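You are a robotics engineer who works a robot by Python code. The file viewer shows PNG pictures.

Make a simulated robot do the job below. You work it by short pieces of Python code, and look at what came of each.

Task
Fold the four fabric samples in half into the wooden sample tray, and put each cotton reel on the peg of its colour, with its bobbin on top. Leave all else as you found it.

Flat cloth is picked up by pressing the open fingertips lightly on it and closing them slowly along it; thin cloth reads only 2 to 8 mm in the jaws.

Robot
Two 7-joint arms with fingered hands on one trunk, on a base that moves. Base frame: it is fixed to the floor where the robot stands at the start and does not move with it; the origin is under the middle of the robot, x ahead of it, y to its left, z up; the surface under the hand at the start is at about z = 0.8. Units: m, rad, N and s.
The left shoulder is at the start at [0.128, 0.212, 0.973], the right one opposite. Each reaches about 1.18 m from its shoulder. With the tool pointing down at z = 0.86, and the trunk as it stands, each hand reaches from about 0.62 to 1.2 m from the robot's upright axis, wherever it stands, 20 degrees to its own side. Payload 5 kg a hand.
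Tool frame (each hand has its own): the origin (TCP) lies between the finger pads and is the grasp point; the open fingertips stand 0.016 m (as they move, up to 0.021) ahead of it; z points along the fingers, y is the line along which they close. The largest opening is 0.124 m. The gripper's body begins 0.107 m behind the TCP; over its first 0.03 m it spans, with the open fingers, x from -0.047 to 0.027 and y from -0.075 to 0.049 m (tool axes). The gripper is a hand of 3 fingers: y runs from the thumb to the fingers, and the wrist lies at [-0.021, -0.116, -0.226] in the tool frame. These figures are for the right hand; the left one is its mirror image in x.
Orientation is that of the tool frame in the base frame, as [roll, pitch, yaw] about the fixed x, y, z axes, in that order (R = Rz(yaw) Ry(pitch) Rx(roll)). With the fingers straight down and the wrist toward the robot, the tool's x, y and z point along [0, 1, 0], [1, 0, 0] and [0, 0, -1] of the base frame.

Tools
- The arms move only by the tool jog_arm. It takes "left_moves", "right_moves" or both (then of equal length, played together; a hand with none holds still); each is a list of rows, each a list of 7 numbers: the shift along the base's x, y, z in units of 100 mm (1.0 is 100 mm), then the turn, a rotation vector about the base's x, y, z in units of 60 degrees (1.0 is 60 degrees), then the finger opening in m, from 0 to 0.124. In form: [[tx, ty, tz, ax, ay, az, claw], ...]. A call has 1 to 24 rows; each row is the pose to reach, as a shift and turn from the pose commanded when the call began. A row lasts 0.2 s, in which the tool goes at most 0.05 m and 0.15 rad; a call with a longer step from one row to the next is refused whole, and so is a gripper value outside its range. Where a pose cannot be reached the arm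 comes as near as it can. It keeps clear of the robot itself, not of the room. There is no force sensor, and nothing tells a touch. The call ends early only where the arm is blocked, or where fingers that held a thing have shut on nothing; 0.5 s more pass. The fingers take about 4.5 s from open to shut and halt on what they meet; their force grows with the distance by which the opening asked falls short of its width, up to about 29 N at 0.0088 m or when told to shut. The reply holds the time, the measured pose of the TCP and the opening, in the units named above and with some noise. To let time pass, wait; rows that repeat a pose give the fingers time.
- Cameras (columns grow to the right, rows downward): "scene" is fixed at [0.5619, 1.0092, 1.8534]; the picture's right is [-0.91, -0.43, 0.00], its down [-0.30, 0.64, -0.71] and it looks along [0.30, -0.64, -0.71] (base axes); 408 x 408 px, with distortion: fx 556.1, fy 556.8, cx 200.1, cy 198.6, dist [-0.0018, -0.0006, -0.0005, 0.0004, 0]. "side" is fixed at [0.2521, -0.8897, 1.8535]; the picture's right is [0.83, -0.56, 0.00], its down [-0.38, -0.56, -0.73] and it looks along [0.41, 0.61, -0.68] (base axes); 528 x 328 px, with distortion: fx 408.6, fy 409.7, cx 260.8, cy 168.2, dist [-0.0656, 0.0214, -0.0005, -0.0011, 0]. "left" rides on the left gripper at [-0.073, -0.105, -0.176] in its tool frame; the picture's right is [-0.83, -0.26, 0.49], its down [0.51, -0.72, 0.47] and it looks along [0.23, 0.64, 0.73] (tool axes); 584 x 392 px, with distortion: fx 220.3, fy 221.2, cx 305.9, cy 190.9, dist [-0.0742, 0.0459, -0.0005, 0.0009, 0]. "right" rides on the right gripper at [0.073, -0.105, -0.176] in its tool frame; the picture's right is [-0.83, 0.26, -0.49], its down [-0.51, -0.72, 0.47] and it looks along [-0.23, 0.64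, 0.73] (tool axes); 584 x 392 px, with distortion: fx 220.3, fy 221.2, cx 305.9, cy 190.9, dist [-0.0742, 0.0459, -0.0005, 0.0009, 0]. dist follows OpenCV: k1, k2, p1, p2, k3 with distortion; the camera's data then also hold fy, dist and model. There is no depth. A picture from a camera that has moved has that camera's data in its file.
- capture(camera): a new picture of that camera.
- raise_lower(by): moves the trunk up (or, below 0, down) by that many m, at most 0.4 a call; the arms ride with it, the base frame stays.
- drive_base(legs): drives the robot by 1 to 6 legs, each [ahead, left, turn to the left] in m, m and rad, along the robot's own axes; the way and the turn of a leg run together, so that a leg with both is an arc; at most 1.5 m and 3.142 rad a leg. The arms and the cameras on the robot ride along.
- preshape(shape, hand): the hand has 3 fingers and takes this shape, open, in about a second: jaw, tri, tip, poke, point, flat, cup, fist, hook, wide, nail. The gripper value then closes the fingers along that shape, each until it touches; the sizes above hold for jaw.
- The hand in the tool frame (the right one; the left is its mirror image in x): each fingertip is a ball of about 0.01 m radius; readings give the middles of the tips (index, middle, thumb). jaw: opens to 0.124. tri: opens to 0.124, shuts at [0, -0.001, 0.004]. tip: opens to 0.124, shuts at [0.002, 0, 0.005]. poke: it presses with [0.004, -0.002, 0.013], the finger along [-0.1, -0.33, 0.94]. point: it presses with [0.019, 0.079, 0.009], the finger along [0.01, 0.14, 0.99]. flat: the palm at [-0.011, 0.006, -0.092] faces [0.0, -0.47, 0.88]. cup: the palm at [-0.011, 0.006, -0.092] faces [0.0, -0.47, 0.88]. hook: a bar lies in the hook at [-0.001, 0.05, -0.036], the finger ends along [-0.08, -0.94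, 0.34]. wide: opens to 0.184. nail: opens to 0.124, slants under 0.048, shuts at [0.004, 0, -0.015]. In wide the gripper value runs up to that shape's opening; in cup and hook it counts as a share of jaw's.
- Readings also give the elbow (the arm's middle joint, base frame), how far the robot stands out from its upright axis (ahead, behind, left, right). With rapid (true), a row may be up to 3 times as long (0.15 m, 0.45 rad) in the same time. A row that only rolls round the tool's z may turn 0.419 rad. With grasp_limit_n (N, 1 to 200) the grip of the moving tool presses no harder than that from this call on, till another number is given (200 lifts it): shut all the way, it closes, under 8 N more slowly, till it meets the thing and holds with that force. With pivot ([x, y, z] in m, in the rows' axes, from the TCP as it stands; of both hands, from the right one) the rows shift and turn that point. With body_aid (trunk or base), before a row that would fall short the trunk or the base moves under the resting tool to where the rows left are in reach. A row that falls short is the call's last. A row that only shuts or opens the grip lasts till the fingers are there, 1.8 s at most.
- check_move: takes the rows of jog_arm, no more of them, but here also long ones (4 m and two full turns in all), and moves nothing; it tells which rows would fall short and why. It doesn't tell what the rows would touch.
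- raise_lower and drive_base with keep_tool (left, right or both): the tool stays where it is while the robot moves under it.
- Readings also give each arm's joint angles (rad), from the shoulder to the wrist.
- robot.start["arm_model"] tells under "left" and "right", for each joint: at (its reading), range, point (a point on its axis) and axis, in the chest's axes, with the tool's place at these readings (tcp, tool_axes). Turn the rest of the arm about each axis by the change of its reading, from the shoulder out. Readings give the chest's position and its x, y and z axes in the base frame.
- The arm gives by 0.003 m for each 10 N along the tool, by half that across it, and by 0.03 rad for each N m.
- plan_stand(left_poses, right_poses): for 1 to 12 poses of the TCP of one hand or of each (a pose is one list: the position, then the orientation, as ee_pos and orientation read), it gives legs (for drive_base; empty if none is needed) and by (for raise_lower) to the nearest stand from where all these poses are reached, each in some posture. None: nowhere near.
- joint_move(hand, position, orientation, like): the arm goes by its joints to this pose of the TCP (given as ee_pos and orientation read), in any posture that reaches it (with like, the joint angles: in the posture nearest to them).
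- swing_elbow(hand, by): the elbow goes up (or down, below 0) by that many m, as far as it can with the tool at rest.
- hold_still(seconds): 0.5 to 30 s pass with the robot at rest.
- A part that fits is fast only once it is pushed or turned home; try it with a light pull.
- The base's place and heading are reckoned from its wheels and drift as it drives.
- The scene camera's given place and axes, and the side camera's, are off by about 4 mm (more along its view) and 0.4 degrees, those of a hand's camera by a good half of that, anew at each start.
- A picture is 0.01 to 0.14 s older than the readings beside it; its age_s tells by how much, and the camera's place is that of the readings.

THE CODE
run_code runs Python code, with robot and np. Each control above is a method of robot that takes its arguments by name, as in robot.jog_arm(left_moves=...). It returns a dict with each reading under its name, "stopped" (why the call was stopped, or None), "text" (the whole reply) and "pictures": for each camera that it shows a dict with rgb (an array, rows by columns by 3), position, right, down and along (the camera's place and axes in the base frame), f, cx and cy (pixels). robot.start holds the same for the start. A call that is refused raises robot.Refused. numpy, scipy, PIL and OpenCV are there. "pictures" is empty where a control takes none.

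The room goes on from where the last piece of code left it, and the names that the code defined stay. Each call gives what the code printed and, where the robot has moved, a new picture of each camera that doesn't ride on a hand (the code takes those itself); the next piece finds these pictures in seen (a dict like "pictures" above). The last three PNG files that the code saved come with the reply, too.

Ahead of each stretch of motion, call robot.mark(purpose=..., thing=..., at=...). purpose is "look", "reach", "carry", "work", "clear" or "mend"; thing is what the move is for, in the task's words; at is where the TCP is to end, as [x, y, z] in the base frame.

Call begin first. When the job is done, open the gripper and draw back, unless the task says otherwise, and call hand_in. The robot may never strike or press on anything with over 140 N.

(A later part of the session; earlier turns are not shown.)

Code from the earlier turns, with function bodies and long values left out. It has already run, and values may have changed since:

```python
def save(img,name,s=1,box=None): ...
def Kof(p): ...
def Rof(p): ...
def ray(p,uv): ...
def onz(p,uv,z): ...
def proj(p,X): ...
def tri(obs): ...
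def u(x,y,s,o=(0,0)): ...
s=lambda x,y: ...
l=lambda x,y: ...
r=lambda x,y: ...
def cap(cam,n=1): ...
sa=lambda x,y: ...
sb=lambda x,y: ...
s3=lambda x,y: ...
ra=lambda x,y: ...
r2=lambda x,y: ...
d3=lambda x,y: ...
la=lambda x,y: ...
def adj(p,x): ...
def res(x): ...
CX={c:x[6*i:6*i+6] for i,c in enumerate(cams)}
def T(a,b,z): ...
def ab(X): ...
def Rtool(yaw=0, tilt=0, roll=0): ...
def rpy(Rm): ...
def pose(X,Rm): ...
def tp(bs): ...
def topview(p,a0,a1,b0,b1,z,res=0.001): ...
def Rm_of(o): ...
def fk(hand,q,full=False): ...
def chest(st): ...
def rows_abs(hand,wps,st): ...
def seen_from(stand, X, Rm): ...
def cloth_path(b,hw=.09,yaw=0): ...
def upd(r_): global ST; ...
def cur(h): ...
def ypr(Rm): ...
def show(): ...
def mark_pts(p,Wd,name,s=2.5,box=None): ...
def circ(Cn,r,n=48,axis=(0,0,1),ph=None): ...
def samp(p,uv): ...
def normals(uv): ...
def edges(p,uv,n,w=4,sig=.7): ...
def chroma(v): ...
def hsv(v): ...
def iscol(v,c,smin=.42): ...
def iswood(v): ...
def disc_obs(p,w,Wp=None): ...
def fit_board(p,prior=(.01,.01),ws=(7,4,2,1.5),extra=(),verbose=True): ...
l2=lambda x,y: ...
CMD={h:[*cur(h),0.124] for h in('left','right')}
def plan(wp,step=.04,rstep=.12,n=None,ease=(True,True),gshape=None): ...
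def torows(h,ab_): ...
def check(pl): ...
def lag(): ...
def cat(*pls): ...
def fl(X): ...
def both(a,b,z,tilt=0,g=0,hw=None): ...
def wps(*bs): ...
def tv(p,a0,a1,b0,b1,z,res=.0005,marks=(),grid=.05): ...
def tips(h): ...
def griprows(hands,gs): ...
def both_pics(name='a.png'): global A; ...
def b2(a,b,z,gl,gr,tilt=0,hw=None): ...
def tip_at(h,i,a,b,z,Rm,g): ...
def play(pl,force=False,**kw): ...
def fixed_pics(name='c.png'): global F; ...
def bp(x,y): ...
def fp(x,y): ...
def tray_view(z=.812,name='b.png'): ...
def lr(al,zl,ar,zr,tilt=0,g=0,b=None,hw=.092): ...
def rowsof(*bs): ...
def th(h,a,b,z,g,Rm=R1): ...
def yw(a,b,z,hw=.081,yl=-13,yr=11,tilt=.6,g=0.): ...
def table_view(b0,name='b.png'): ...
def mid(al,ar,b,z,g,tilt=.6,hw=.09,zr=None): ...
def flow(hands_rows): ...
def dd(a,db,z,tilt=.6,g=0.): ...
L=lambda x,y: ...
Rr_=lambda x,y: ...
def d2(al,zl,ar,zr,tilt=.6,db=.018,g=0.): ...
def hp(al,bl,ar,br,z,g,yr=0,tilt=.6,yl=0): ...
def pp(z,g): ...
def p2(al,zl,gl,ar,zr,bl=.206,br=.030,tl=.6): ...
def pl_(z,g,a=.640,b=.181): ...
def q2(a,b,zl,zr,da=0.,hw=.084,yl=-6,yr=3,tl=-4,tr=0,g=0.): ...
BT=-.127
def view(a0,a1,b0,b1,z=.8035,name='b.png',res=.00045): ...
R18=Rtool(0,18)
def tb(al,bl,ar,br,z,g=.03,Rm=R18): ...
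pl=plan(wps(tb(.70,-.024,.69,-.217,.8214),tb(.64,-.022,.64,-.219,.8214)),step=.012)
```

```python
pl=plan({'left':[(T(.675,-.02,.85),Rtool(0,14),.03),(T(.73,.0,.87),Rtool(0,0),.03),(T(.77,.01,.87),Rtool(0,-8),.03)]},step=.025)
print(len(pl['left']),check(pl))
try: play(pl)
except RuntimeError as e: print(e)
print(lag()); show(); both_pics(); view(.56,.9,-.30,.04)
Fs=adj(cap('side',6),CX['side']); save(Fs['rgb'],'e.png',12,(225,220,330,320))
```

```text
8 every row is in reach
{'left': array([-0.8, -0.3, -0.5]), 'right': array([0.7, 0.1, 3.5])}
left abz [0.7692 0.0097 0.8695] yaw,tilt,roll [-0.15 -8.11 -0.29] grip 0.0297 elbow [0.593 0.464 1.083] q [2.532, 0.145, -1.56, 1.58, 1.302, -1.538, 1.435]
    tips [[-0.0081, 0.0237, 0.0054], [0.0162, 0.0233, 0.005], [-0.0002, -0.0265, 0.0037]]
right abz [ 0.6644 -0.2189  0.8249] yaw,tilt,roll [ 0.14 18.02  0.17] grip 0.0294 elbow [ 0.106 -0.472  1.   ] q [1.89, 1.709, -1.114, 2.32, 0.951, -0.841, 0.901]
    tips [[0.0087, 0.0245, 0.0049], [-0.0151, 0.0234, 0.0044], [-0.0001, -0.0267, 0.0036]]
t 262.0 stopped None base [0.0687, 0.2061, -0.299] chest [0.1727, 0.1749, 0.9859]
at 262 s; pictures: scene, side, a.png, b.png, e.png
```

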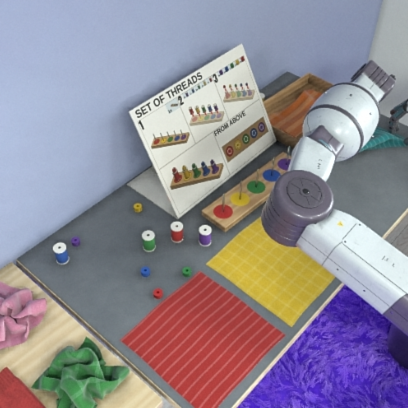

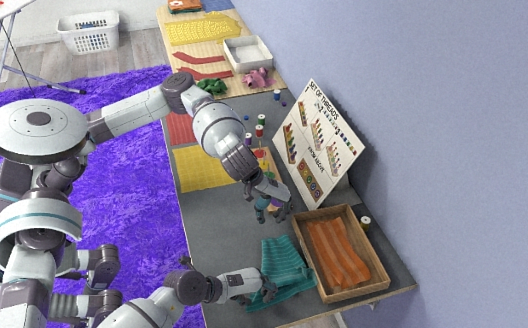

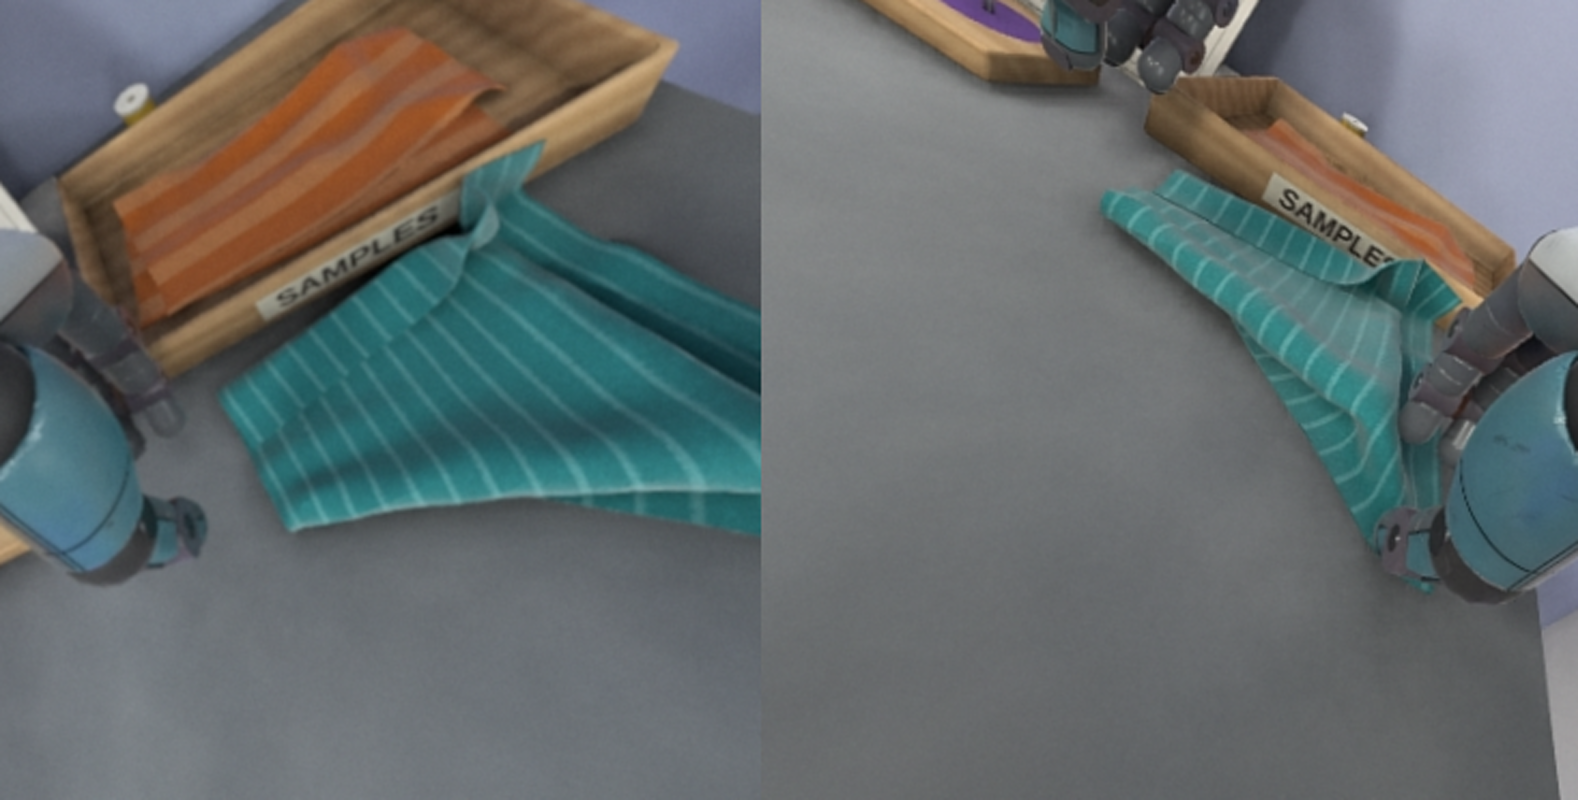

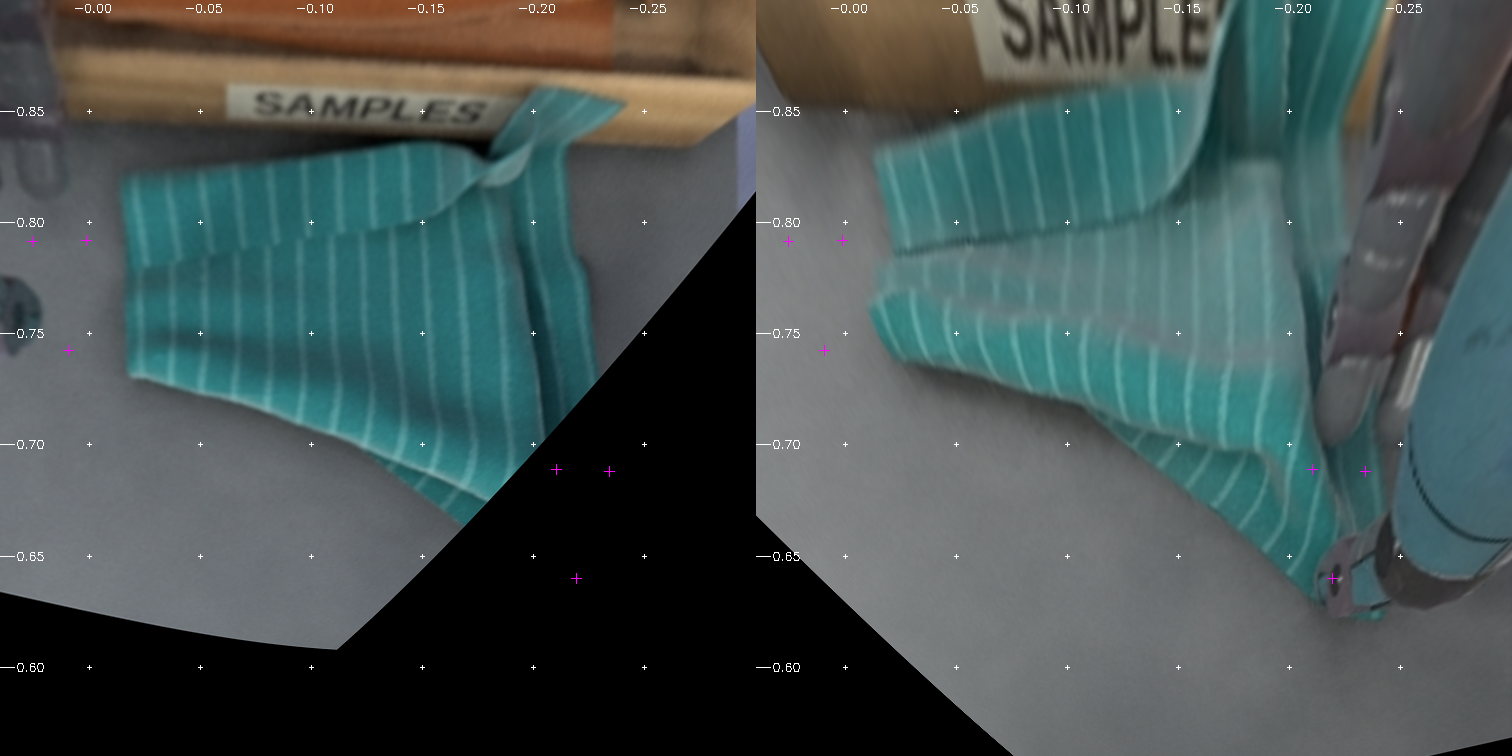

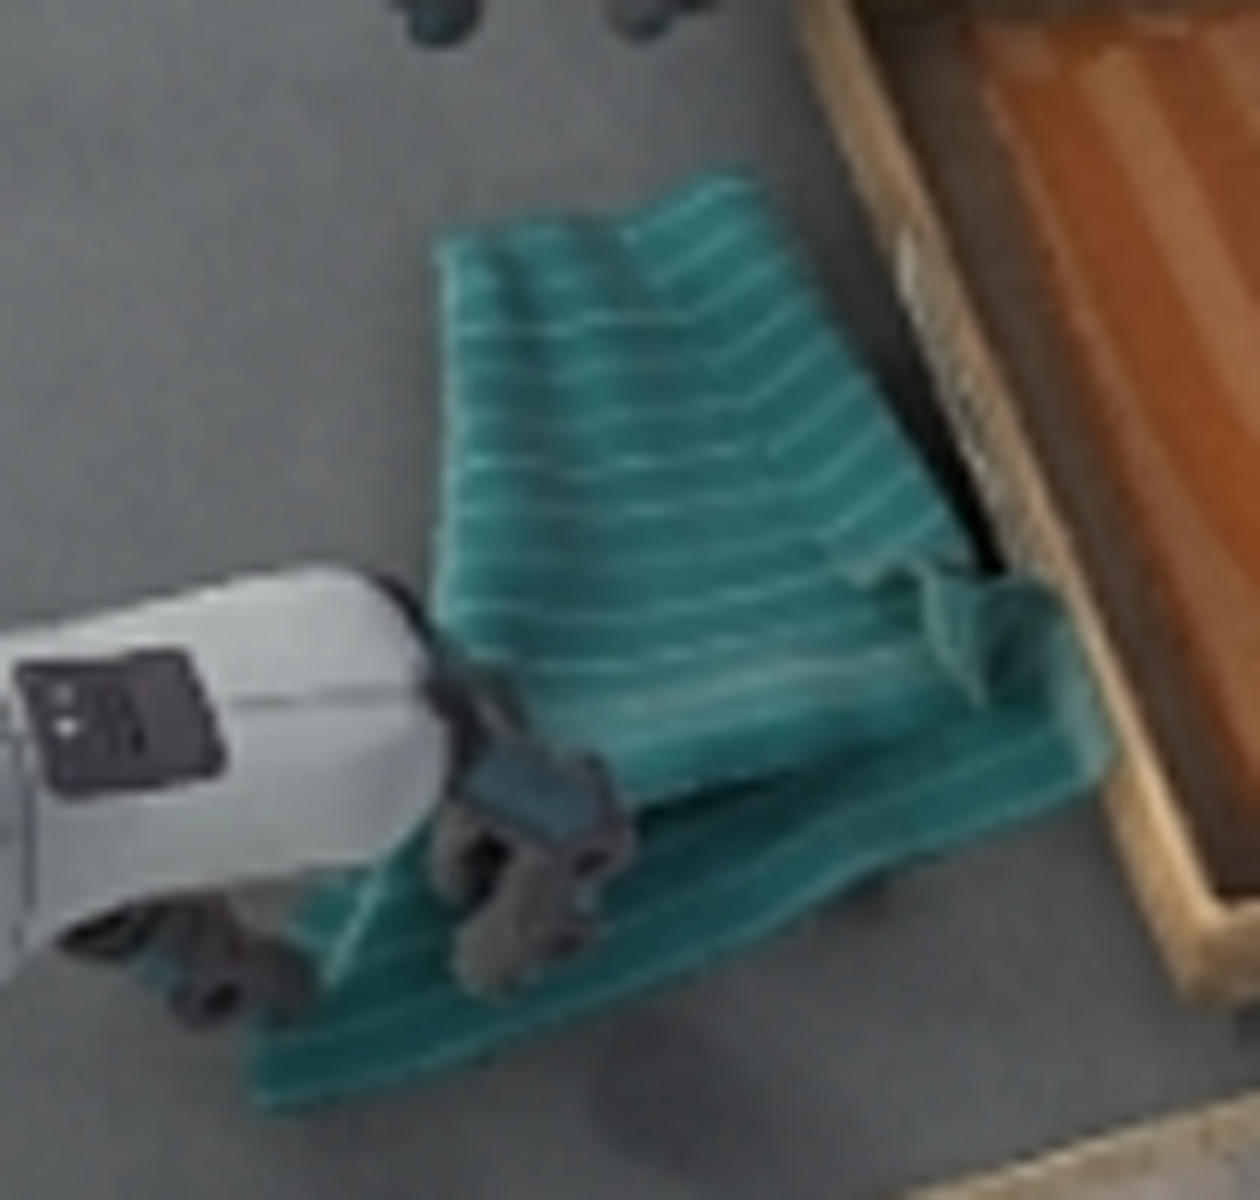

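```python
RL=Rtool(-14,5)
def pl_(z,g,a=.733,b=-.043): return (T(a,b,z),RL,g)
robot.mark(purpose='mend',thing='teal fabric sample',at=list(T(.733,-.043,.8195)))
pl=plan({'left':[(T(.74,-.035,.852),Rtool(-11,2),.027),pl_(.833,.026),pl_(.8195,.026)]},step=.014)
print(len(pl['left']),check(pl))
try:
    play(pl); print(lag()); both_pics('d.png')
except RuntimeError as e: print(e)
show(); view(.56,.9,-.30,.04)
```

```text
9 every row is in reach
{'left': array([-0.2, -0.6, -0.8]), 'right': array([-0.2,  0.3,  0.7])}
left abz [ 0.7328 -0.0436  0.8187] yaw,tilt,roll [-13.9    4.9   -0.11] grip 0.0269 elbow [0.598 0.452 1.067] q [2.51, 0.117, -1.649, 1.766, 1.03, -1.379, 1.496]
    tips [[-0.0078, 0.023, 0.0053], [0.0163, 0.0232, 0.0047], [0.0001, -0.0245, 0.0041]]
right abz [ 0.6634 -0.2187  0.8221] yaw,tilt,roll [ 0.19 18.02  0.29] grip 0.0224 elbow [ 0.105 -0.472  0.999] q [1.89, 1.71, -1.115, 2.323, 0.948, -0.841, 0.904]
    tips [[0.0087, 0.0178, 0.0041], [-0.015, 0.0192, 0.004], [-0.0001, -0.02, 0.0026]]
t 264.3 stopped None base [0.0687, 0.2061, -0.299] chest [0.1732, 0.1746, 0.9842]
at 264 s; pictures: scene, side, d.png, b.png
```

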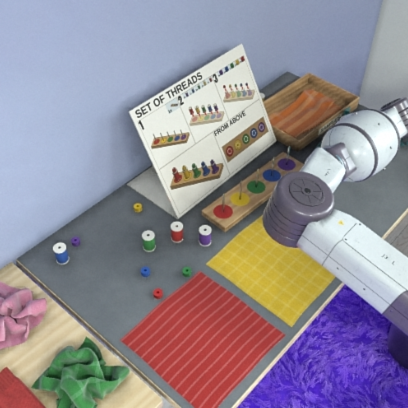

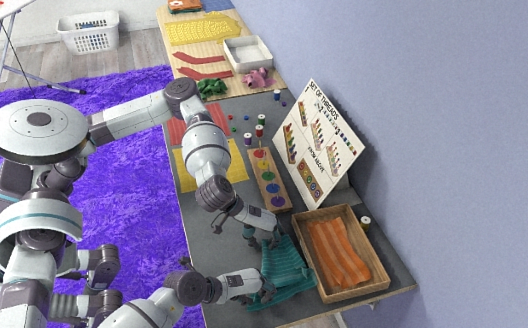

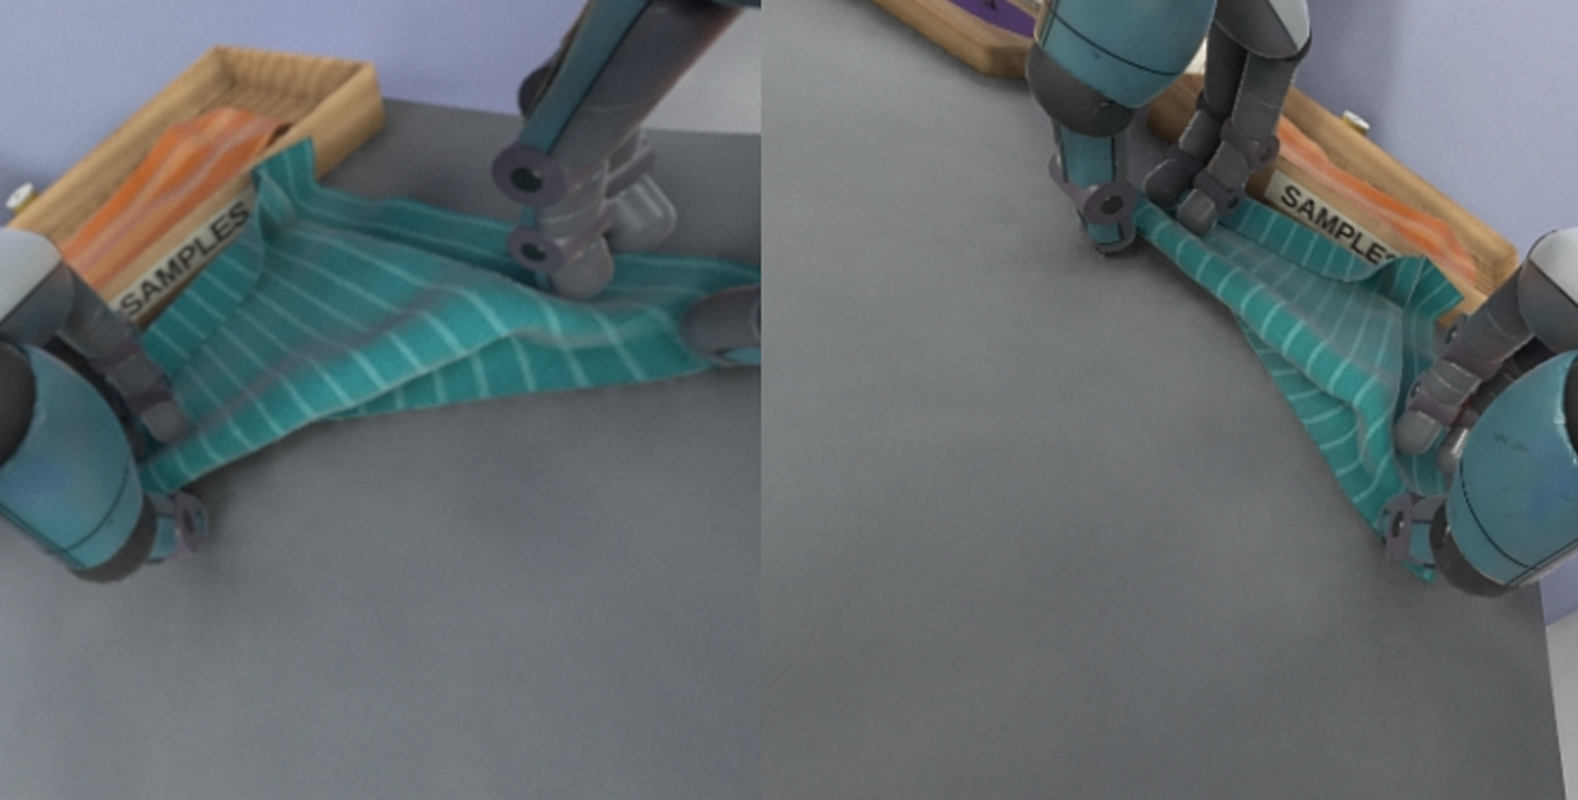

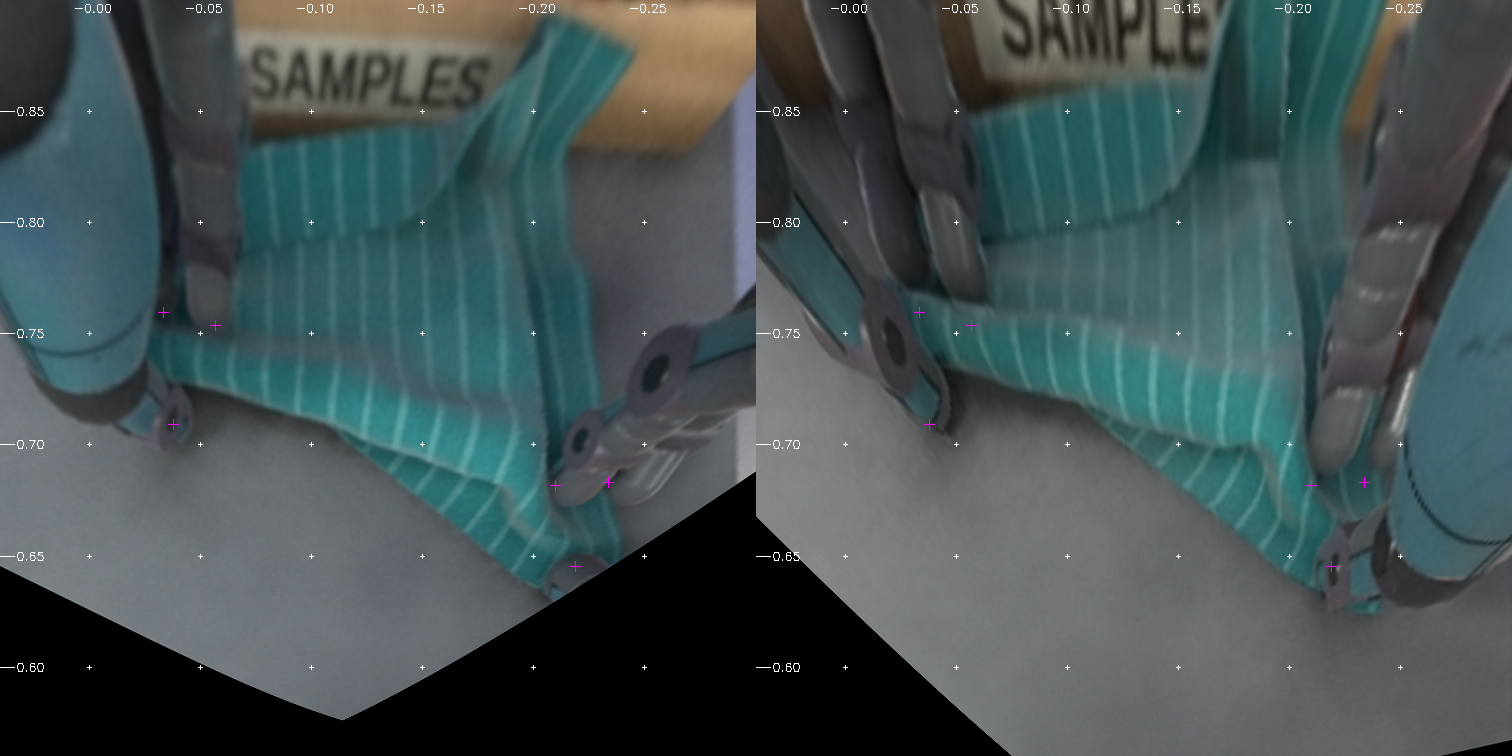

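```python
try:
    play({'left':[pl_(.8185,0.,.734),pl_(.8185,0.,.734),pl_(.8185,0.,.734)]}); print(lag()); show()
    play({'left':[pl_(z,0.,.734) for z in (.821,.826,.833,.841,.848)]})
except RuntimeError as e: print(e)
print(lag()); show(); both_pics(); view(.56,.9,-.30,.04)
```

```text
{'left': array([-0.1, -0.5,  0.1]), 'right': array([-0.3,  0.3,  0.7])}
left abz [ 0.7339 -0.0435  0.8186] yaw,tilt,roll [-13.9    4.9   -0.11] grip 0.0 elbow [0.598 0.452 1.066] q [2.508, 0.117, -1.649, 1.765, 1.03, -1.377, 1.494]
    tips [[-0.0089, 0.0095, 0.0044], [0.0158, 0.0092, 0.0056], [0.0003, -0.0108, 0.004]]
right abz [ 0.6633 -0.2187  0.8221] yaw,tilt,roll [ 0.19 18.02  0.29] grip 0.0217 elbow [ 0.105 -0.472  0.999] q [1.89, 1.71, -1.115, 2.323, 0.948, -0.841, 0.904]
    tips [[0.0087, 0.0178, 0.0041], [-0.0153, 0.0179, 0.004], [-0.0001, -0.02, 0.0026]]
t 265.5 stopped None base [0.0687, 0.2061, -0.299] chest [0.1732, 0.1747, 0.9842]
{'left': array([-0.1, -0.4, -0.5]), 'right': array([-0.3,  0.4,  0.7])}
left abz [ 0.7339 -0.0434  0.8475] yaw,tilt,roll [-13.9    4.9   -0.23] grip 0.0 elbow [0.596 0.453 1.078] q [2.531, 0.119, -1.613, 1.752, 1.065, -1.4, 1.464]
    tips [[-0.0093, 0.0072, 0.0054], [0.0158, 0.0027, 0.0043], [-0.0004, -0.0098, 0.0034]]
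right abz [ 0.6633 -0.2186  0.8221] yaw,tilt,roll [ 0.19 18.02  0.29] grip 0.0217 elbow [ 0.105 -0.472  0.999] q [1.89, 1.71, -1.115, 2.323, 0.949, -0.841, 0.904]
    tips [[0.0087, 0.0178, 0.0041], [-0.0153, 0.0179, 0.004], [-0.0001, -0.02, 0.0026]]
t 267.1 stopped None base [0.0687, 0.2061, -0.299] chest [0.1732, 0.1747, 0.9842]
at 267 s; pictures: scene, side, a.png, b.png
```

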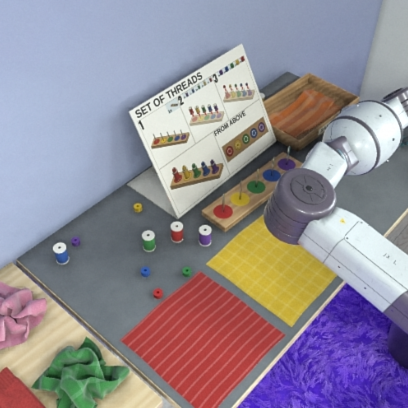

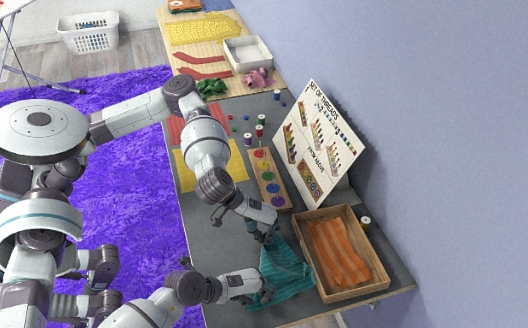

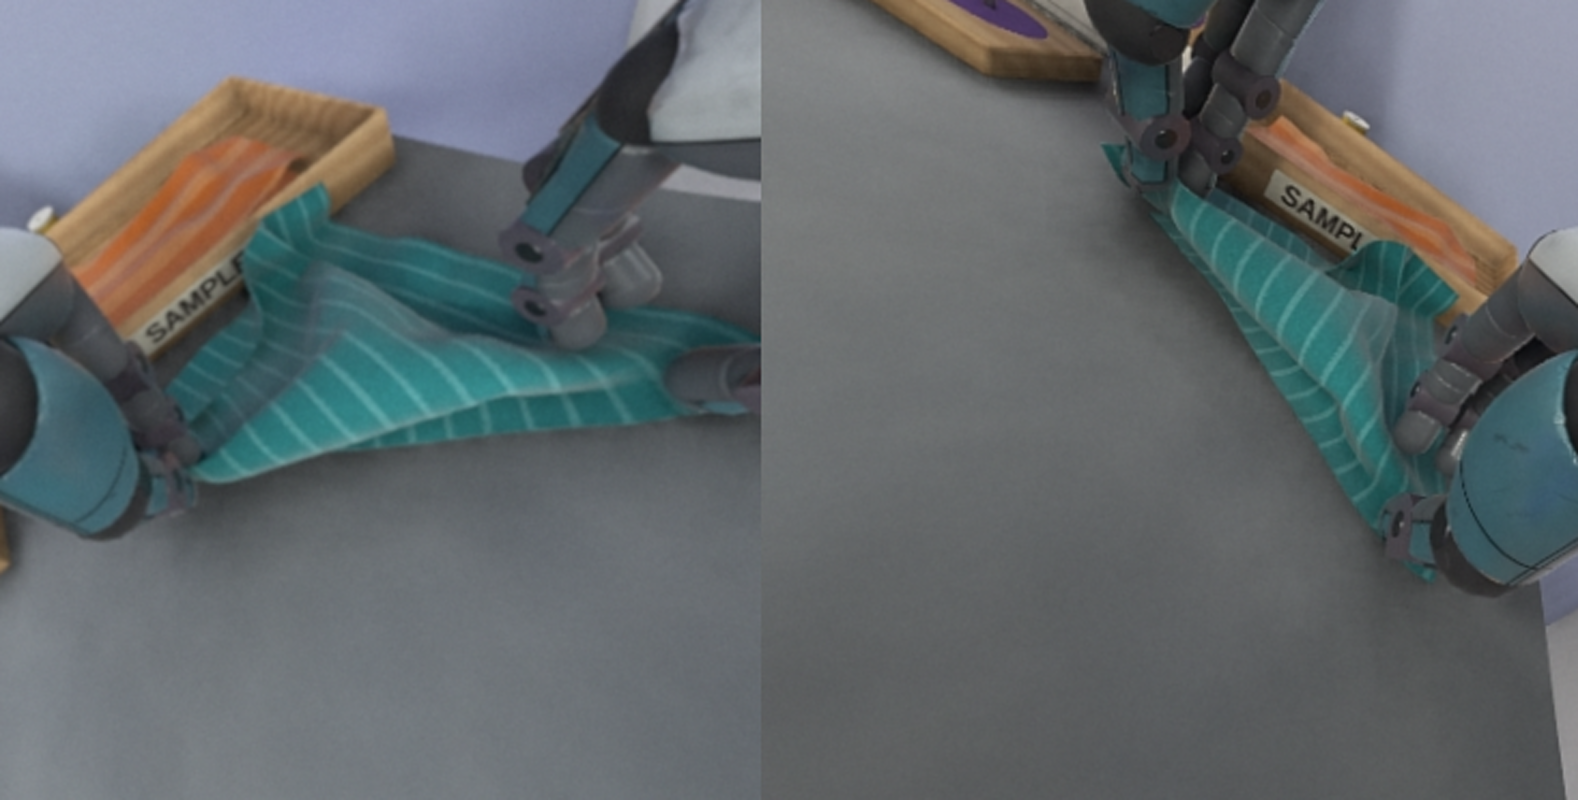

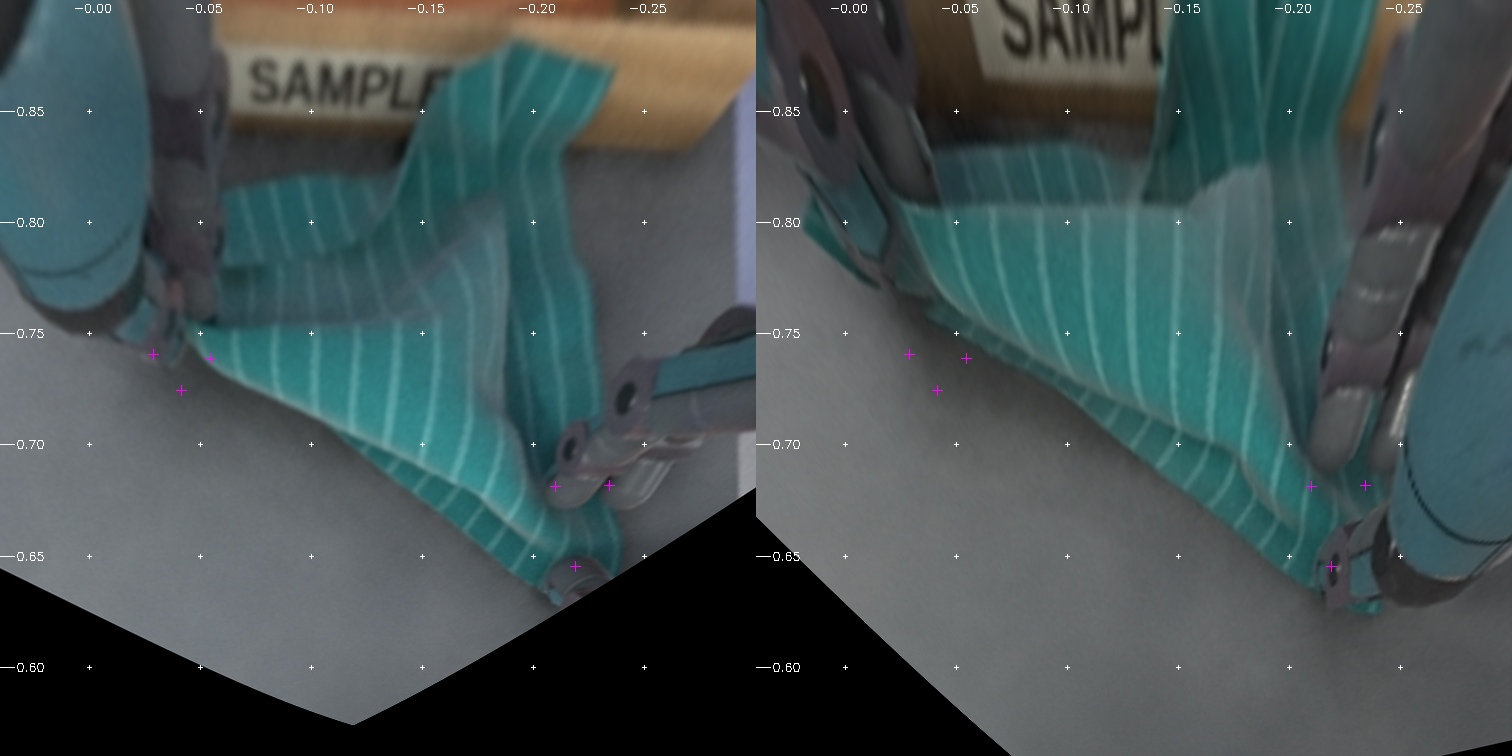

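```python
X0=ab(CMD['right'][0])
def s2(al,bl,zl,dar,dbr,yl): return {'left':(T(al,bl,zl),Rtool(yl,3),0.),'right':(T(X0[0]+dar,X0[1]+dbr,.8198),R18,.022)}
pl=plan(wps(s2(.732,-.04,.853,0,0,-13),s2(.71,-.034,.865,-.025,-.004,-9),s2(.685,-.03,.872,-.052,-.008,-5)),step=.01)
print(len(pl['left']),check(pl))
try: play(pl)
except RuntimeError as e: print(e)
print(lag()); show(); both_pics(); view(.54,.88,-.30,.04)
Fs=adj(cap('side',6),CX['side']); save(Fs['rgb'],'e.png',12,(215,220,320,320))
```

```text
8 every row is in reach
{'left': array([-0.2, -0.1, -0.6]), 'right': array([0.7, 0.4, 2.3])}
left abz [ 0.6848 -0.0301  0.8714] yaw,tilt,roll [-5.19  3.01  0.  ] grip 0.0 elbow [0.588 0.444 1.106] q [2.59, 0.101, -1.585, 1.827, 1.154, -1.56, 1.646]
    tips [[-0.0093, 0.0072, 0.0054], [0.0158, 0.0027, 0.0043], [-0.0004, -0.0098, 0.0034]]
right abz [ 0.6123 -0.2266  0.8221] yaw,tilt,roll [ 0.08 18.08  0.29] grip 0.0217 elbow [ 0.045 -0.462  1.027] q [1.874, 1.854, -1.129, 2.41, 0.962, -0.761, 0.918]
    tips [[0.009, 0.0208, 0.0054], [-0.0153, 0.0209, 0.0053], [0.001, -0.0195, 0.0032]]
t 269.2 stopped None base [0.0687, 0.2061, -0.299] chest [0.1738, 0.1747, 0.9834]
at 272 s; pictures: scene, side, a.png, b.png, e.png
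```

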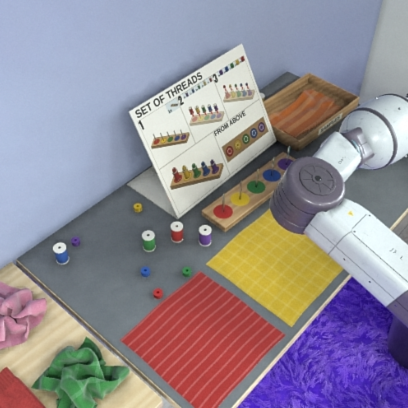

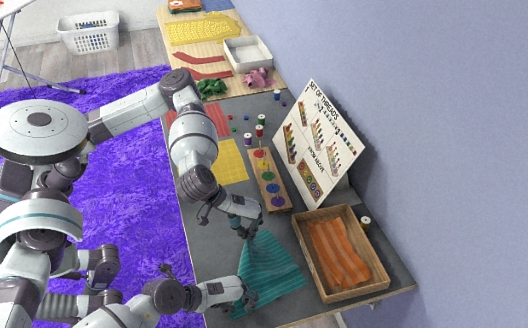

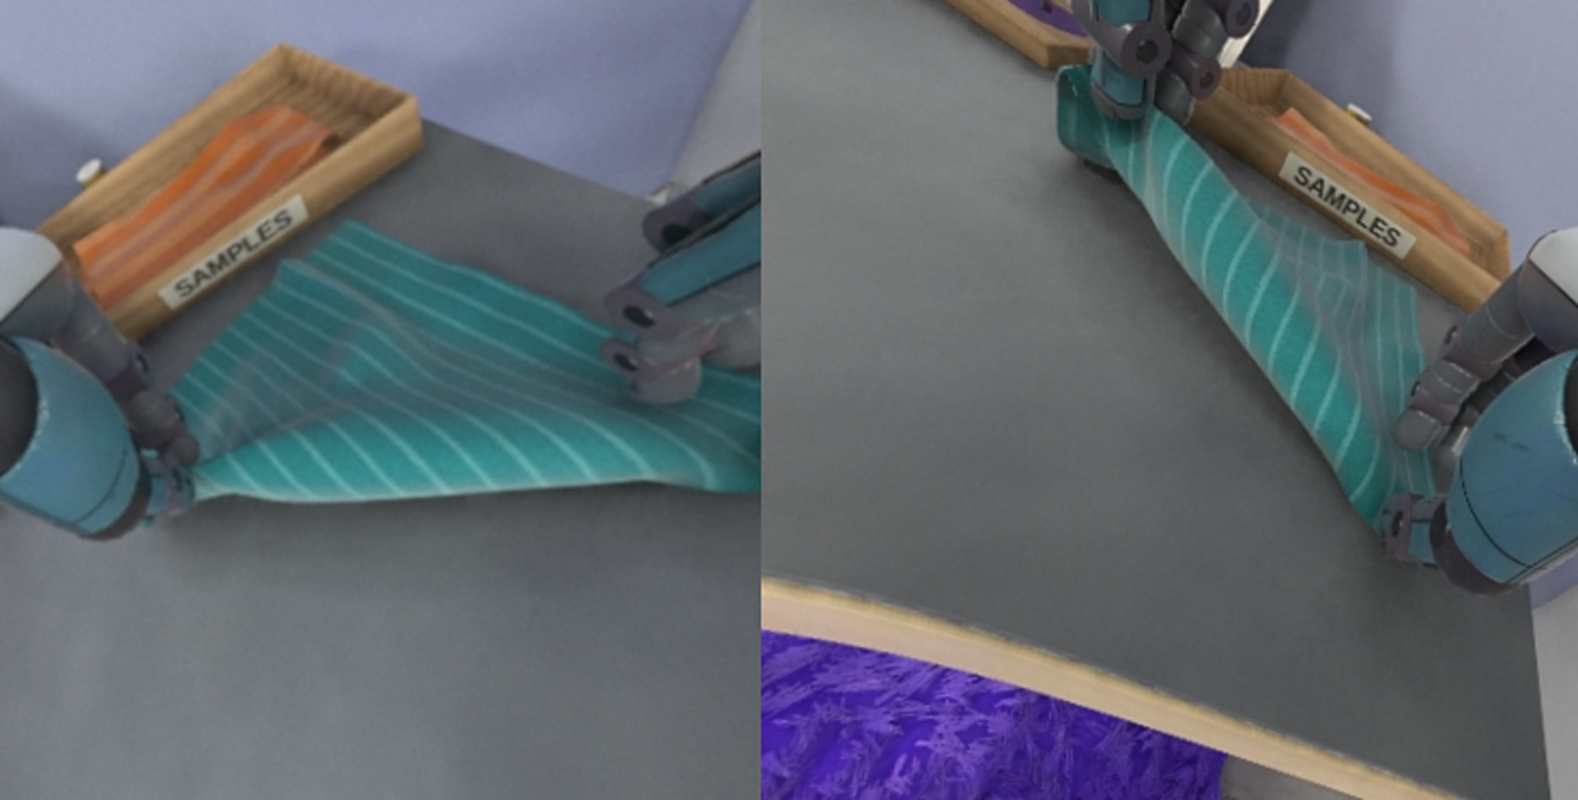

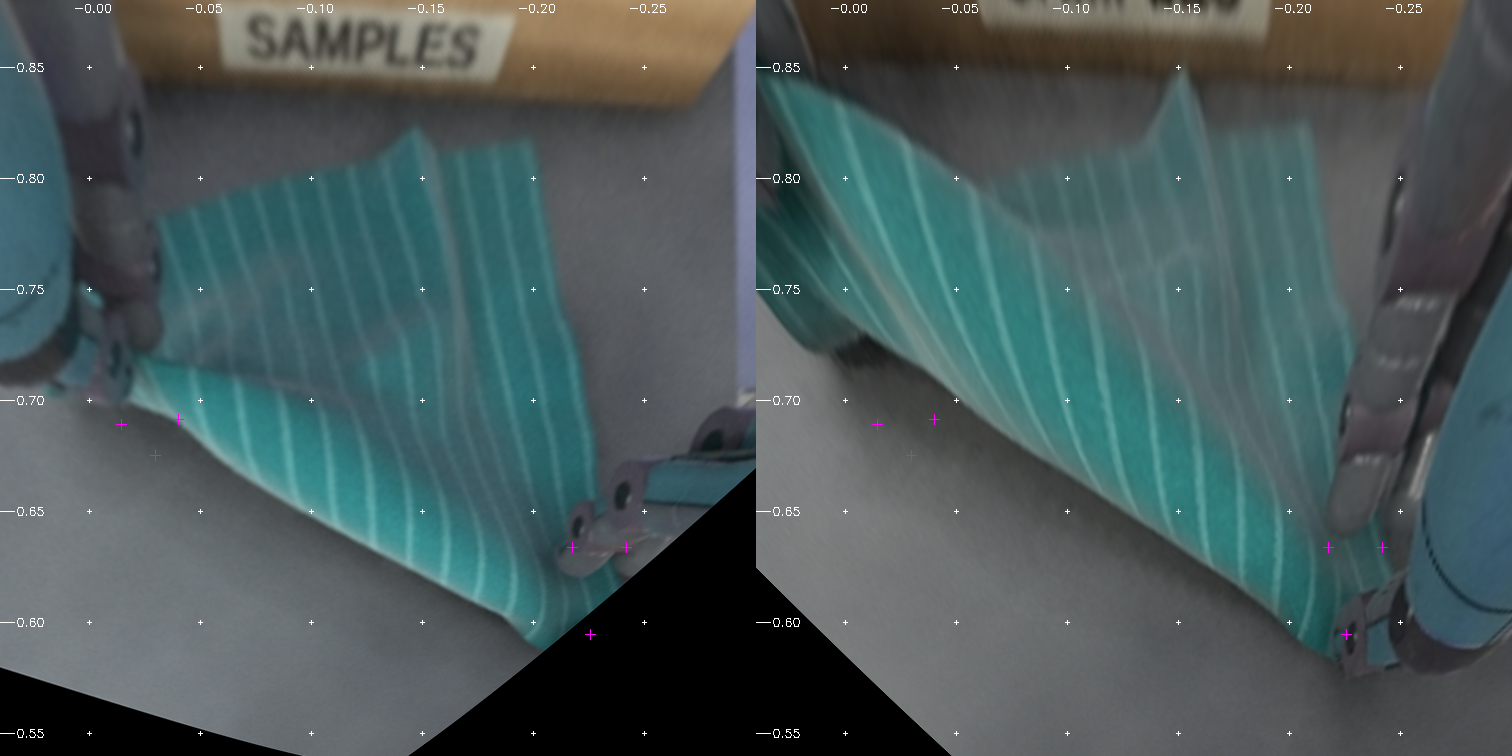

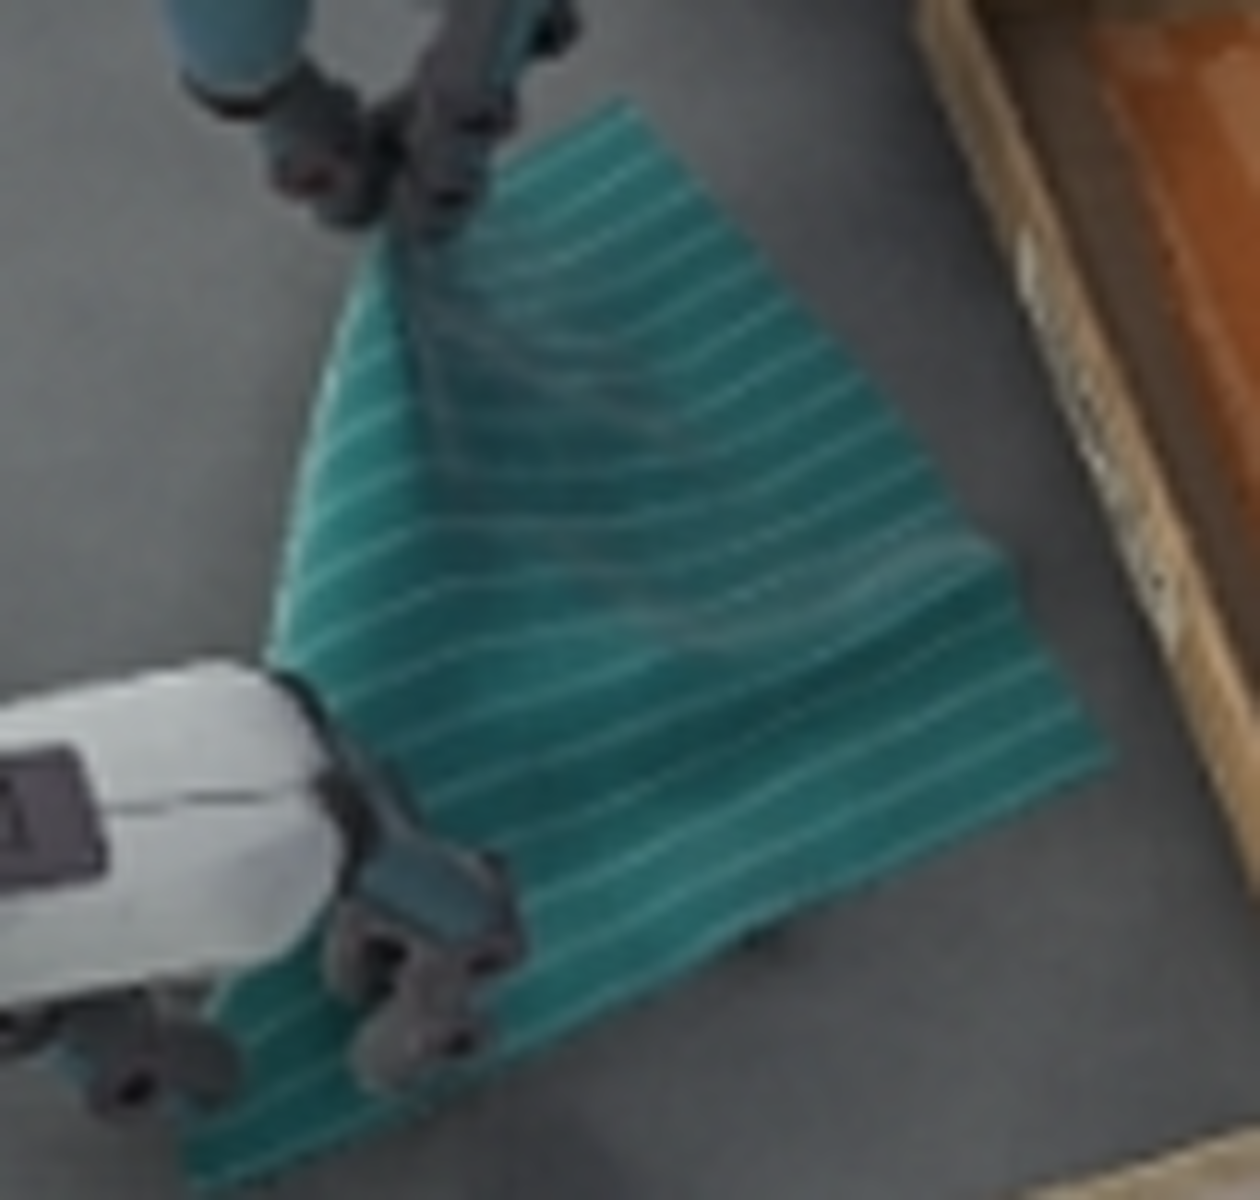

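```python
RR=Rtool(10,.6)
def pr_(z,g,a=.696,b=-.197): return (T(a,b,z),RR,g)
robot.mark(purpose='mend',thing='teal fabric sample',at=list(T(.696,-.197,.8137)))
pl=plan({'right':[(T(.615,-.228,.84),Rtool(1,16),.03),(T(.655,-.215,.858),Rtool(6,7),.05),pr_(.84,.05),pr_(.822,.05)]},step=.014)
pl['right']+=[pr_(.8165,.05),pr_(.8137,.05),pr_(.8137,.05)]
print(len(pl['right']),check(pl))
try:
    play(pl); print(lag()); show(); both_pics('d.png')
    play({'right':[pr_(.8137,.02)]})
except RuntimeError as e: print(e)
print(lag()); show(); both_pics(); view(.54,.88,-.30,.04)
Fs=adj(cap('side',6),CX['side']); save(Fs['rgb'],'e.png',12,(215,220,320,320))
```

```text
15 every row is in reach
{'left': array([-0.2, -0.3, -0.3]), 'right': array([-0.1, -0. ,  1.9])}
left abz [ 0.6848 -0.0303  0.8717] yaw,tilt,roll [-5.19  3.01  0.  ] grip 0.0 elbow [0.588 0.444 1.106] q [2.592, 0.101, -1.585, 1.827, 1.155, -1.56, 1.646]
    tips [[-0.0093, 0.0072, 0.0054], [0.0158, 0.0027, 0.0043], [-0.0004, -0.0098, 0.0034]]
right abz [ 0.6959 -0.197   0.8156] yaw,tilt,roll [ 9.99  0.55 -0.23] grip 0.0479 elbow [ 0.213 -0.466  0.957] q [1.899, 1.464, -0.979, 2.103, 1.33, -1.169, 0.494]
    tips [[0.0084, 0.034, 0.0046], [-0.0158, 0.0349, 0.0052], [0.0004, -0.0357, 0.0033]]
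t 275.1 stopped None base [0.0687, 0.2061, -0.299] chest [0.1735, 0.1745, 0.9833]
{'left': array([-0.3, -0.4, -0.3]), 'right': array([-0.5,  0.4,  0.1])}
left abz [ 0.6847 -0.0304  0.8717] yaw,tilt,roll [-5.19  3.01  0.  ] grip 0.0 elbow [0.588 0.444 1.106] q [2.592, 0.101, -1.585, 1.827, 1.155, -1.56, 1.646]
    tips [[-0.0093, 0.0072, 0.0054], [0.0158, 0.0027, 0.0043], [-0.0004, -0.0098, 0.0034]]
right abz [ 0.6955 -0.1966  0.8138] yaw,tilt,roll [ 9.99  0.55 -0.23] grip 0.0164 elbow [ 0.212 -0.466  0.957] q [1.895, 1.468, -0.981, 2.105, 1.328, -1.164, 0.494]
    tips [[0.0083, 0.013, 0.0026], [-0.0144, 0.014, 0.0022], [0.0028, -0.0074, -0.0006]]
t 277.4 stopped None base [0.0686, 0.2061, -0.299] chest [0.1735, 0.1745, 0.9832]
at 280 s; pictures: scene, side, a.png, b.png, e.png
```

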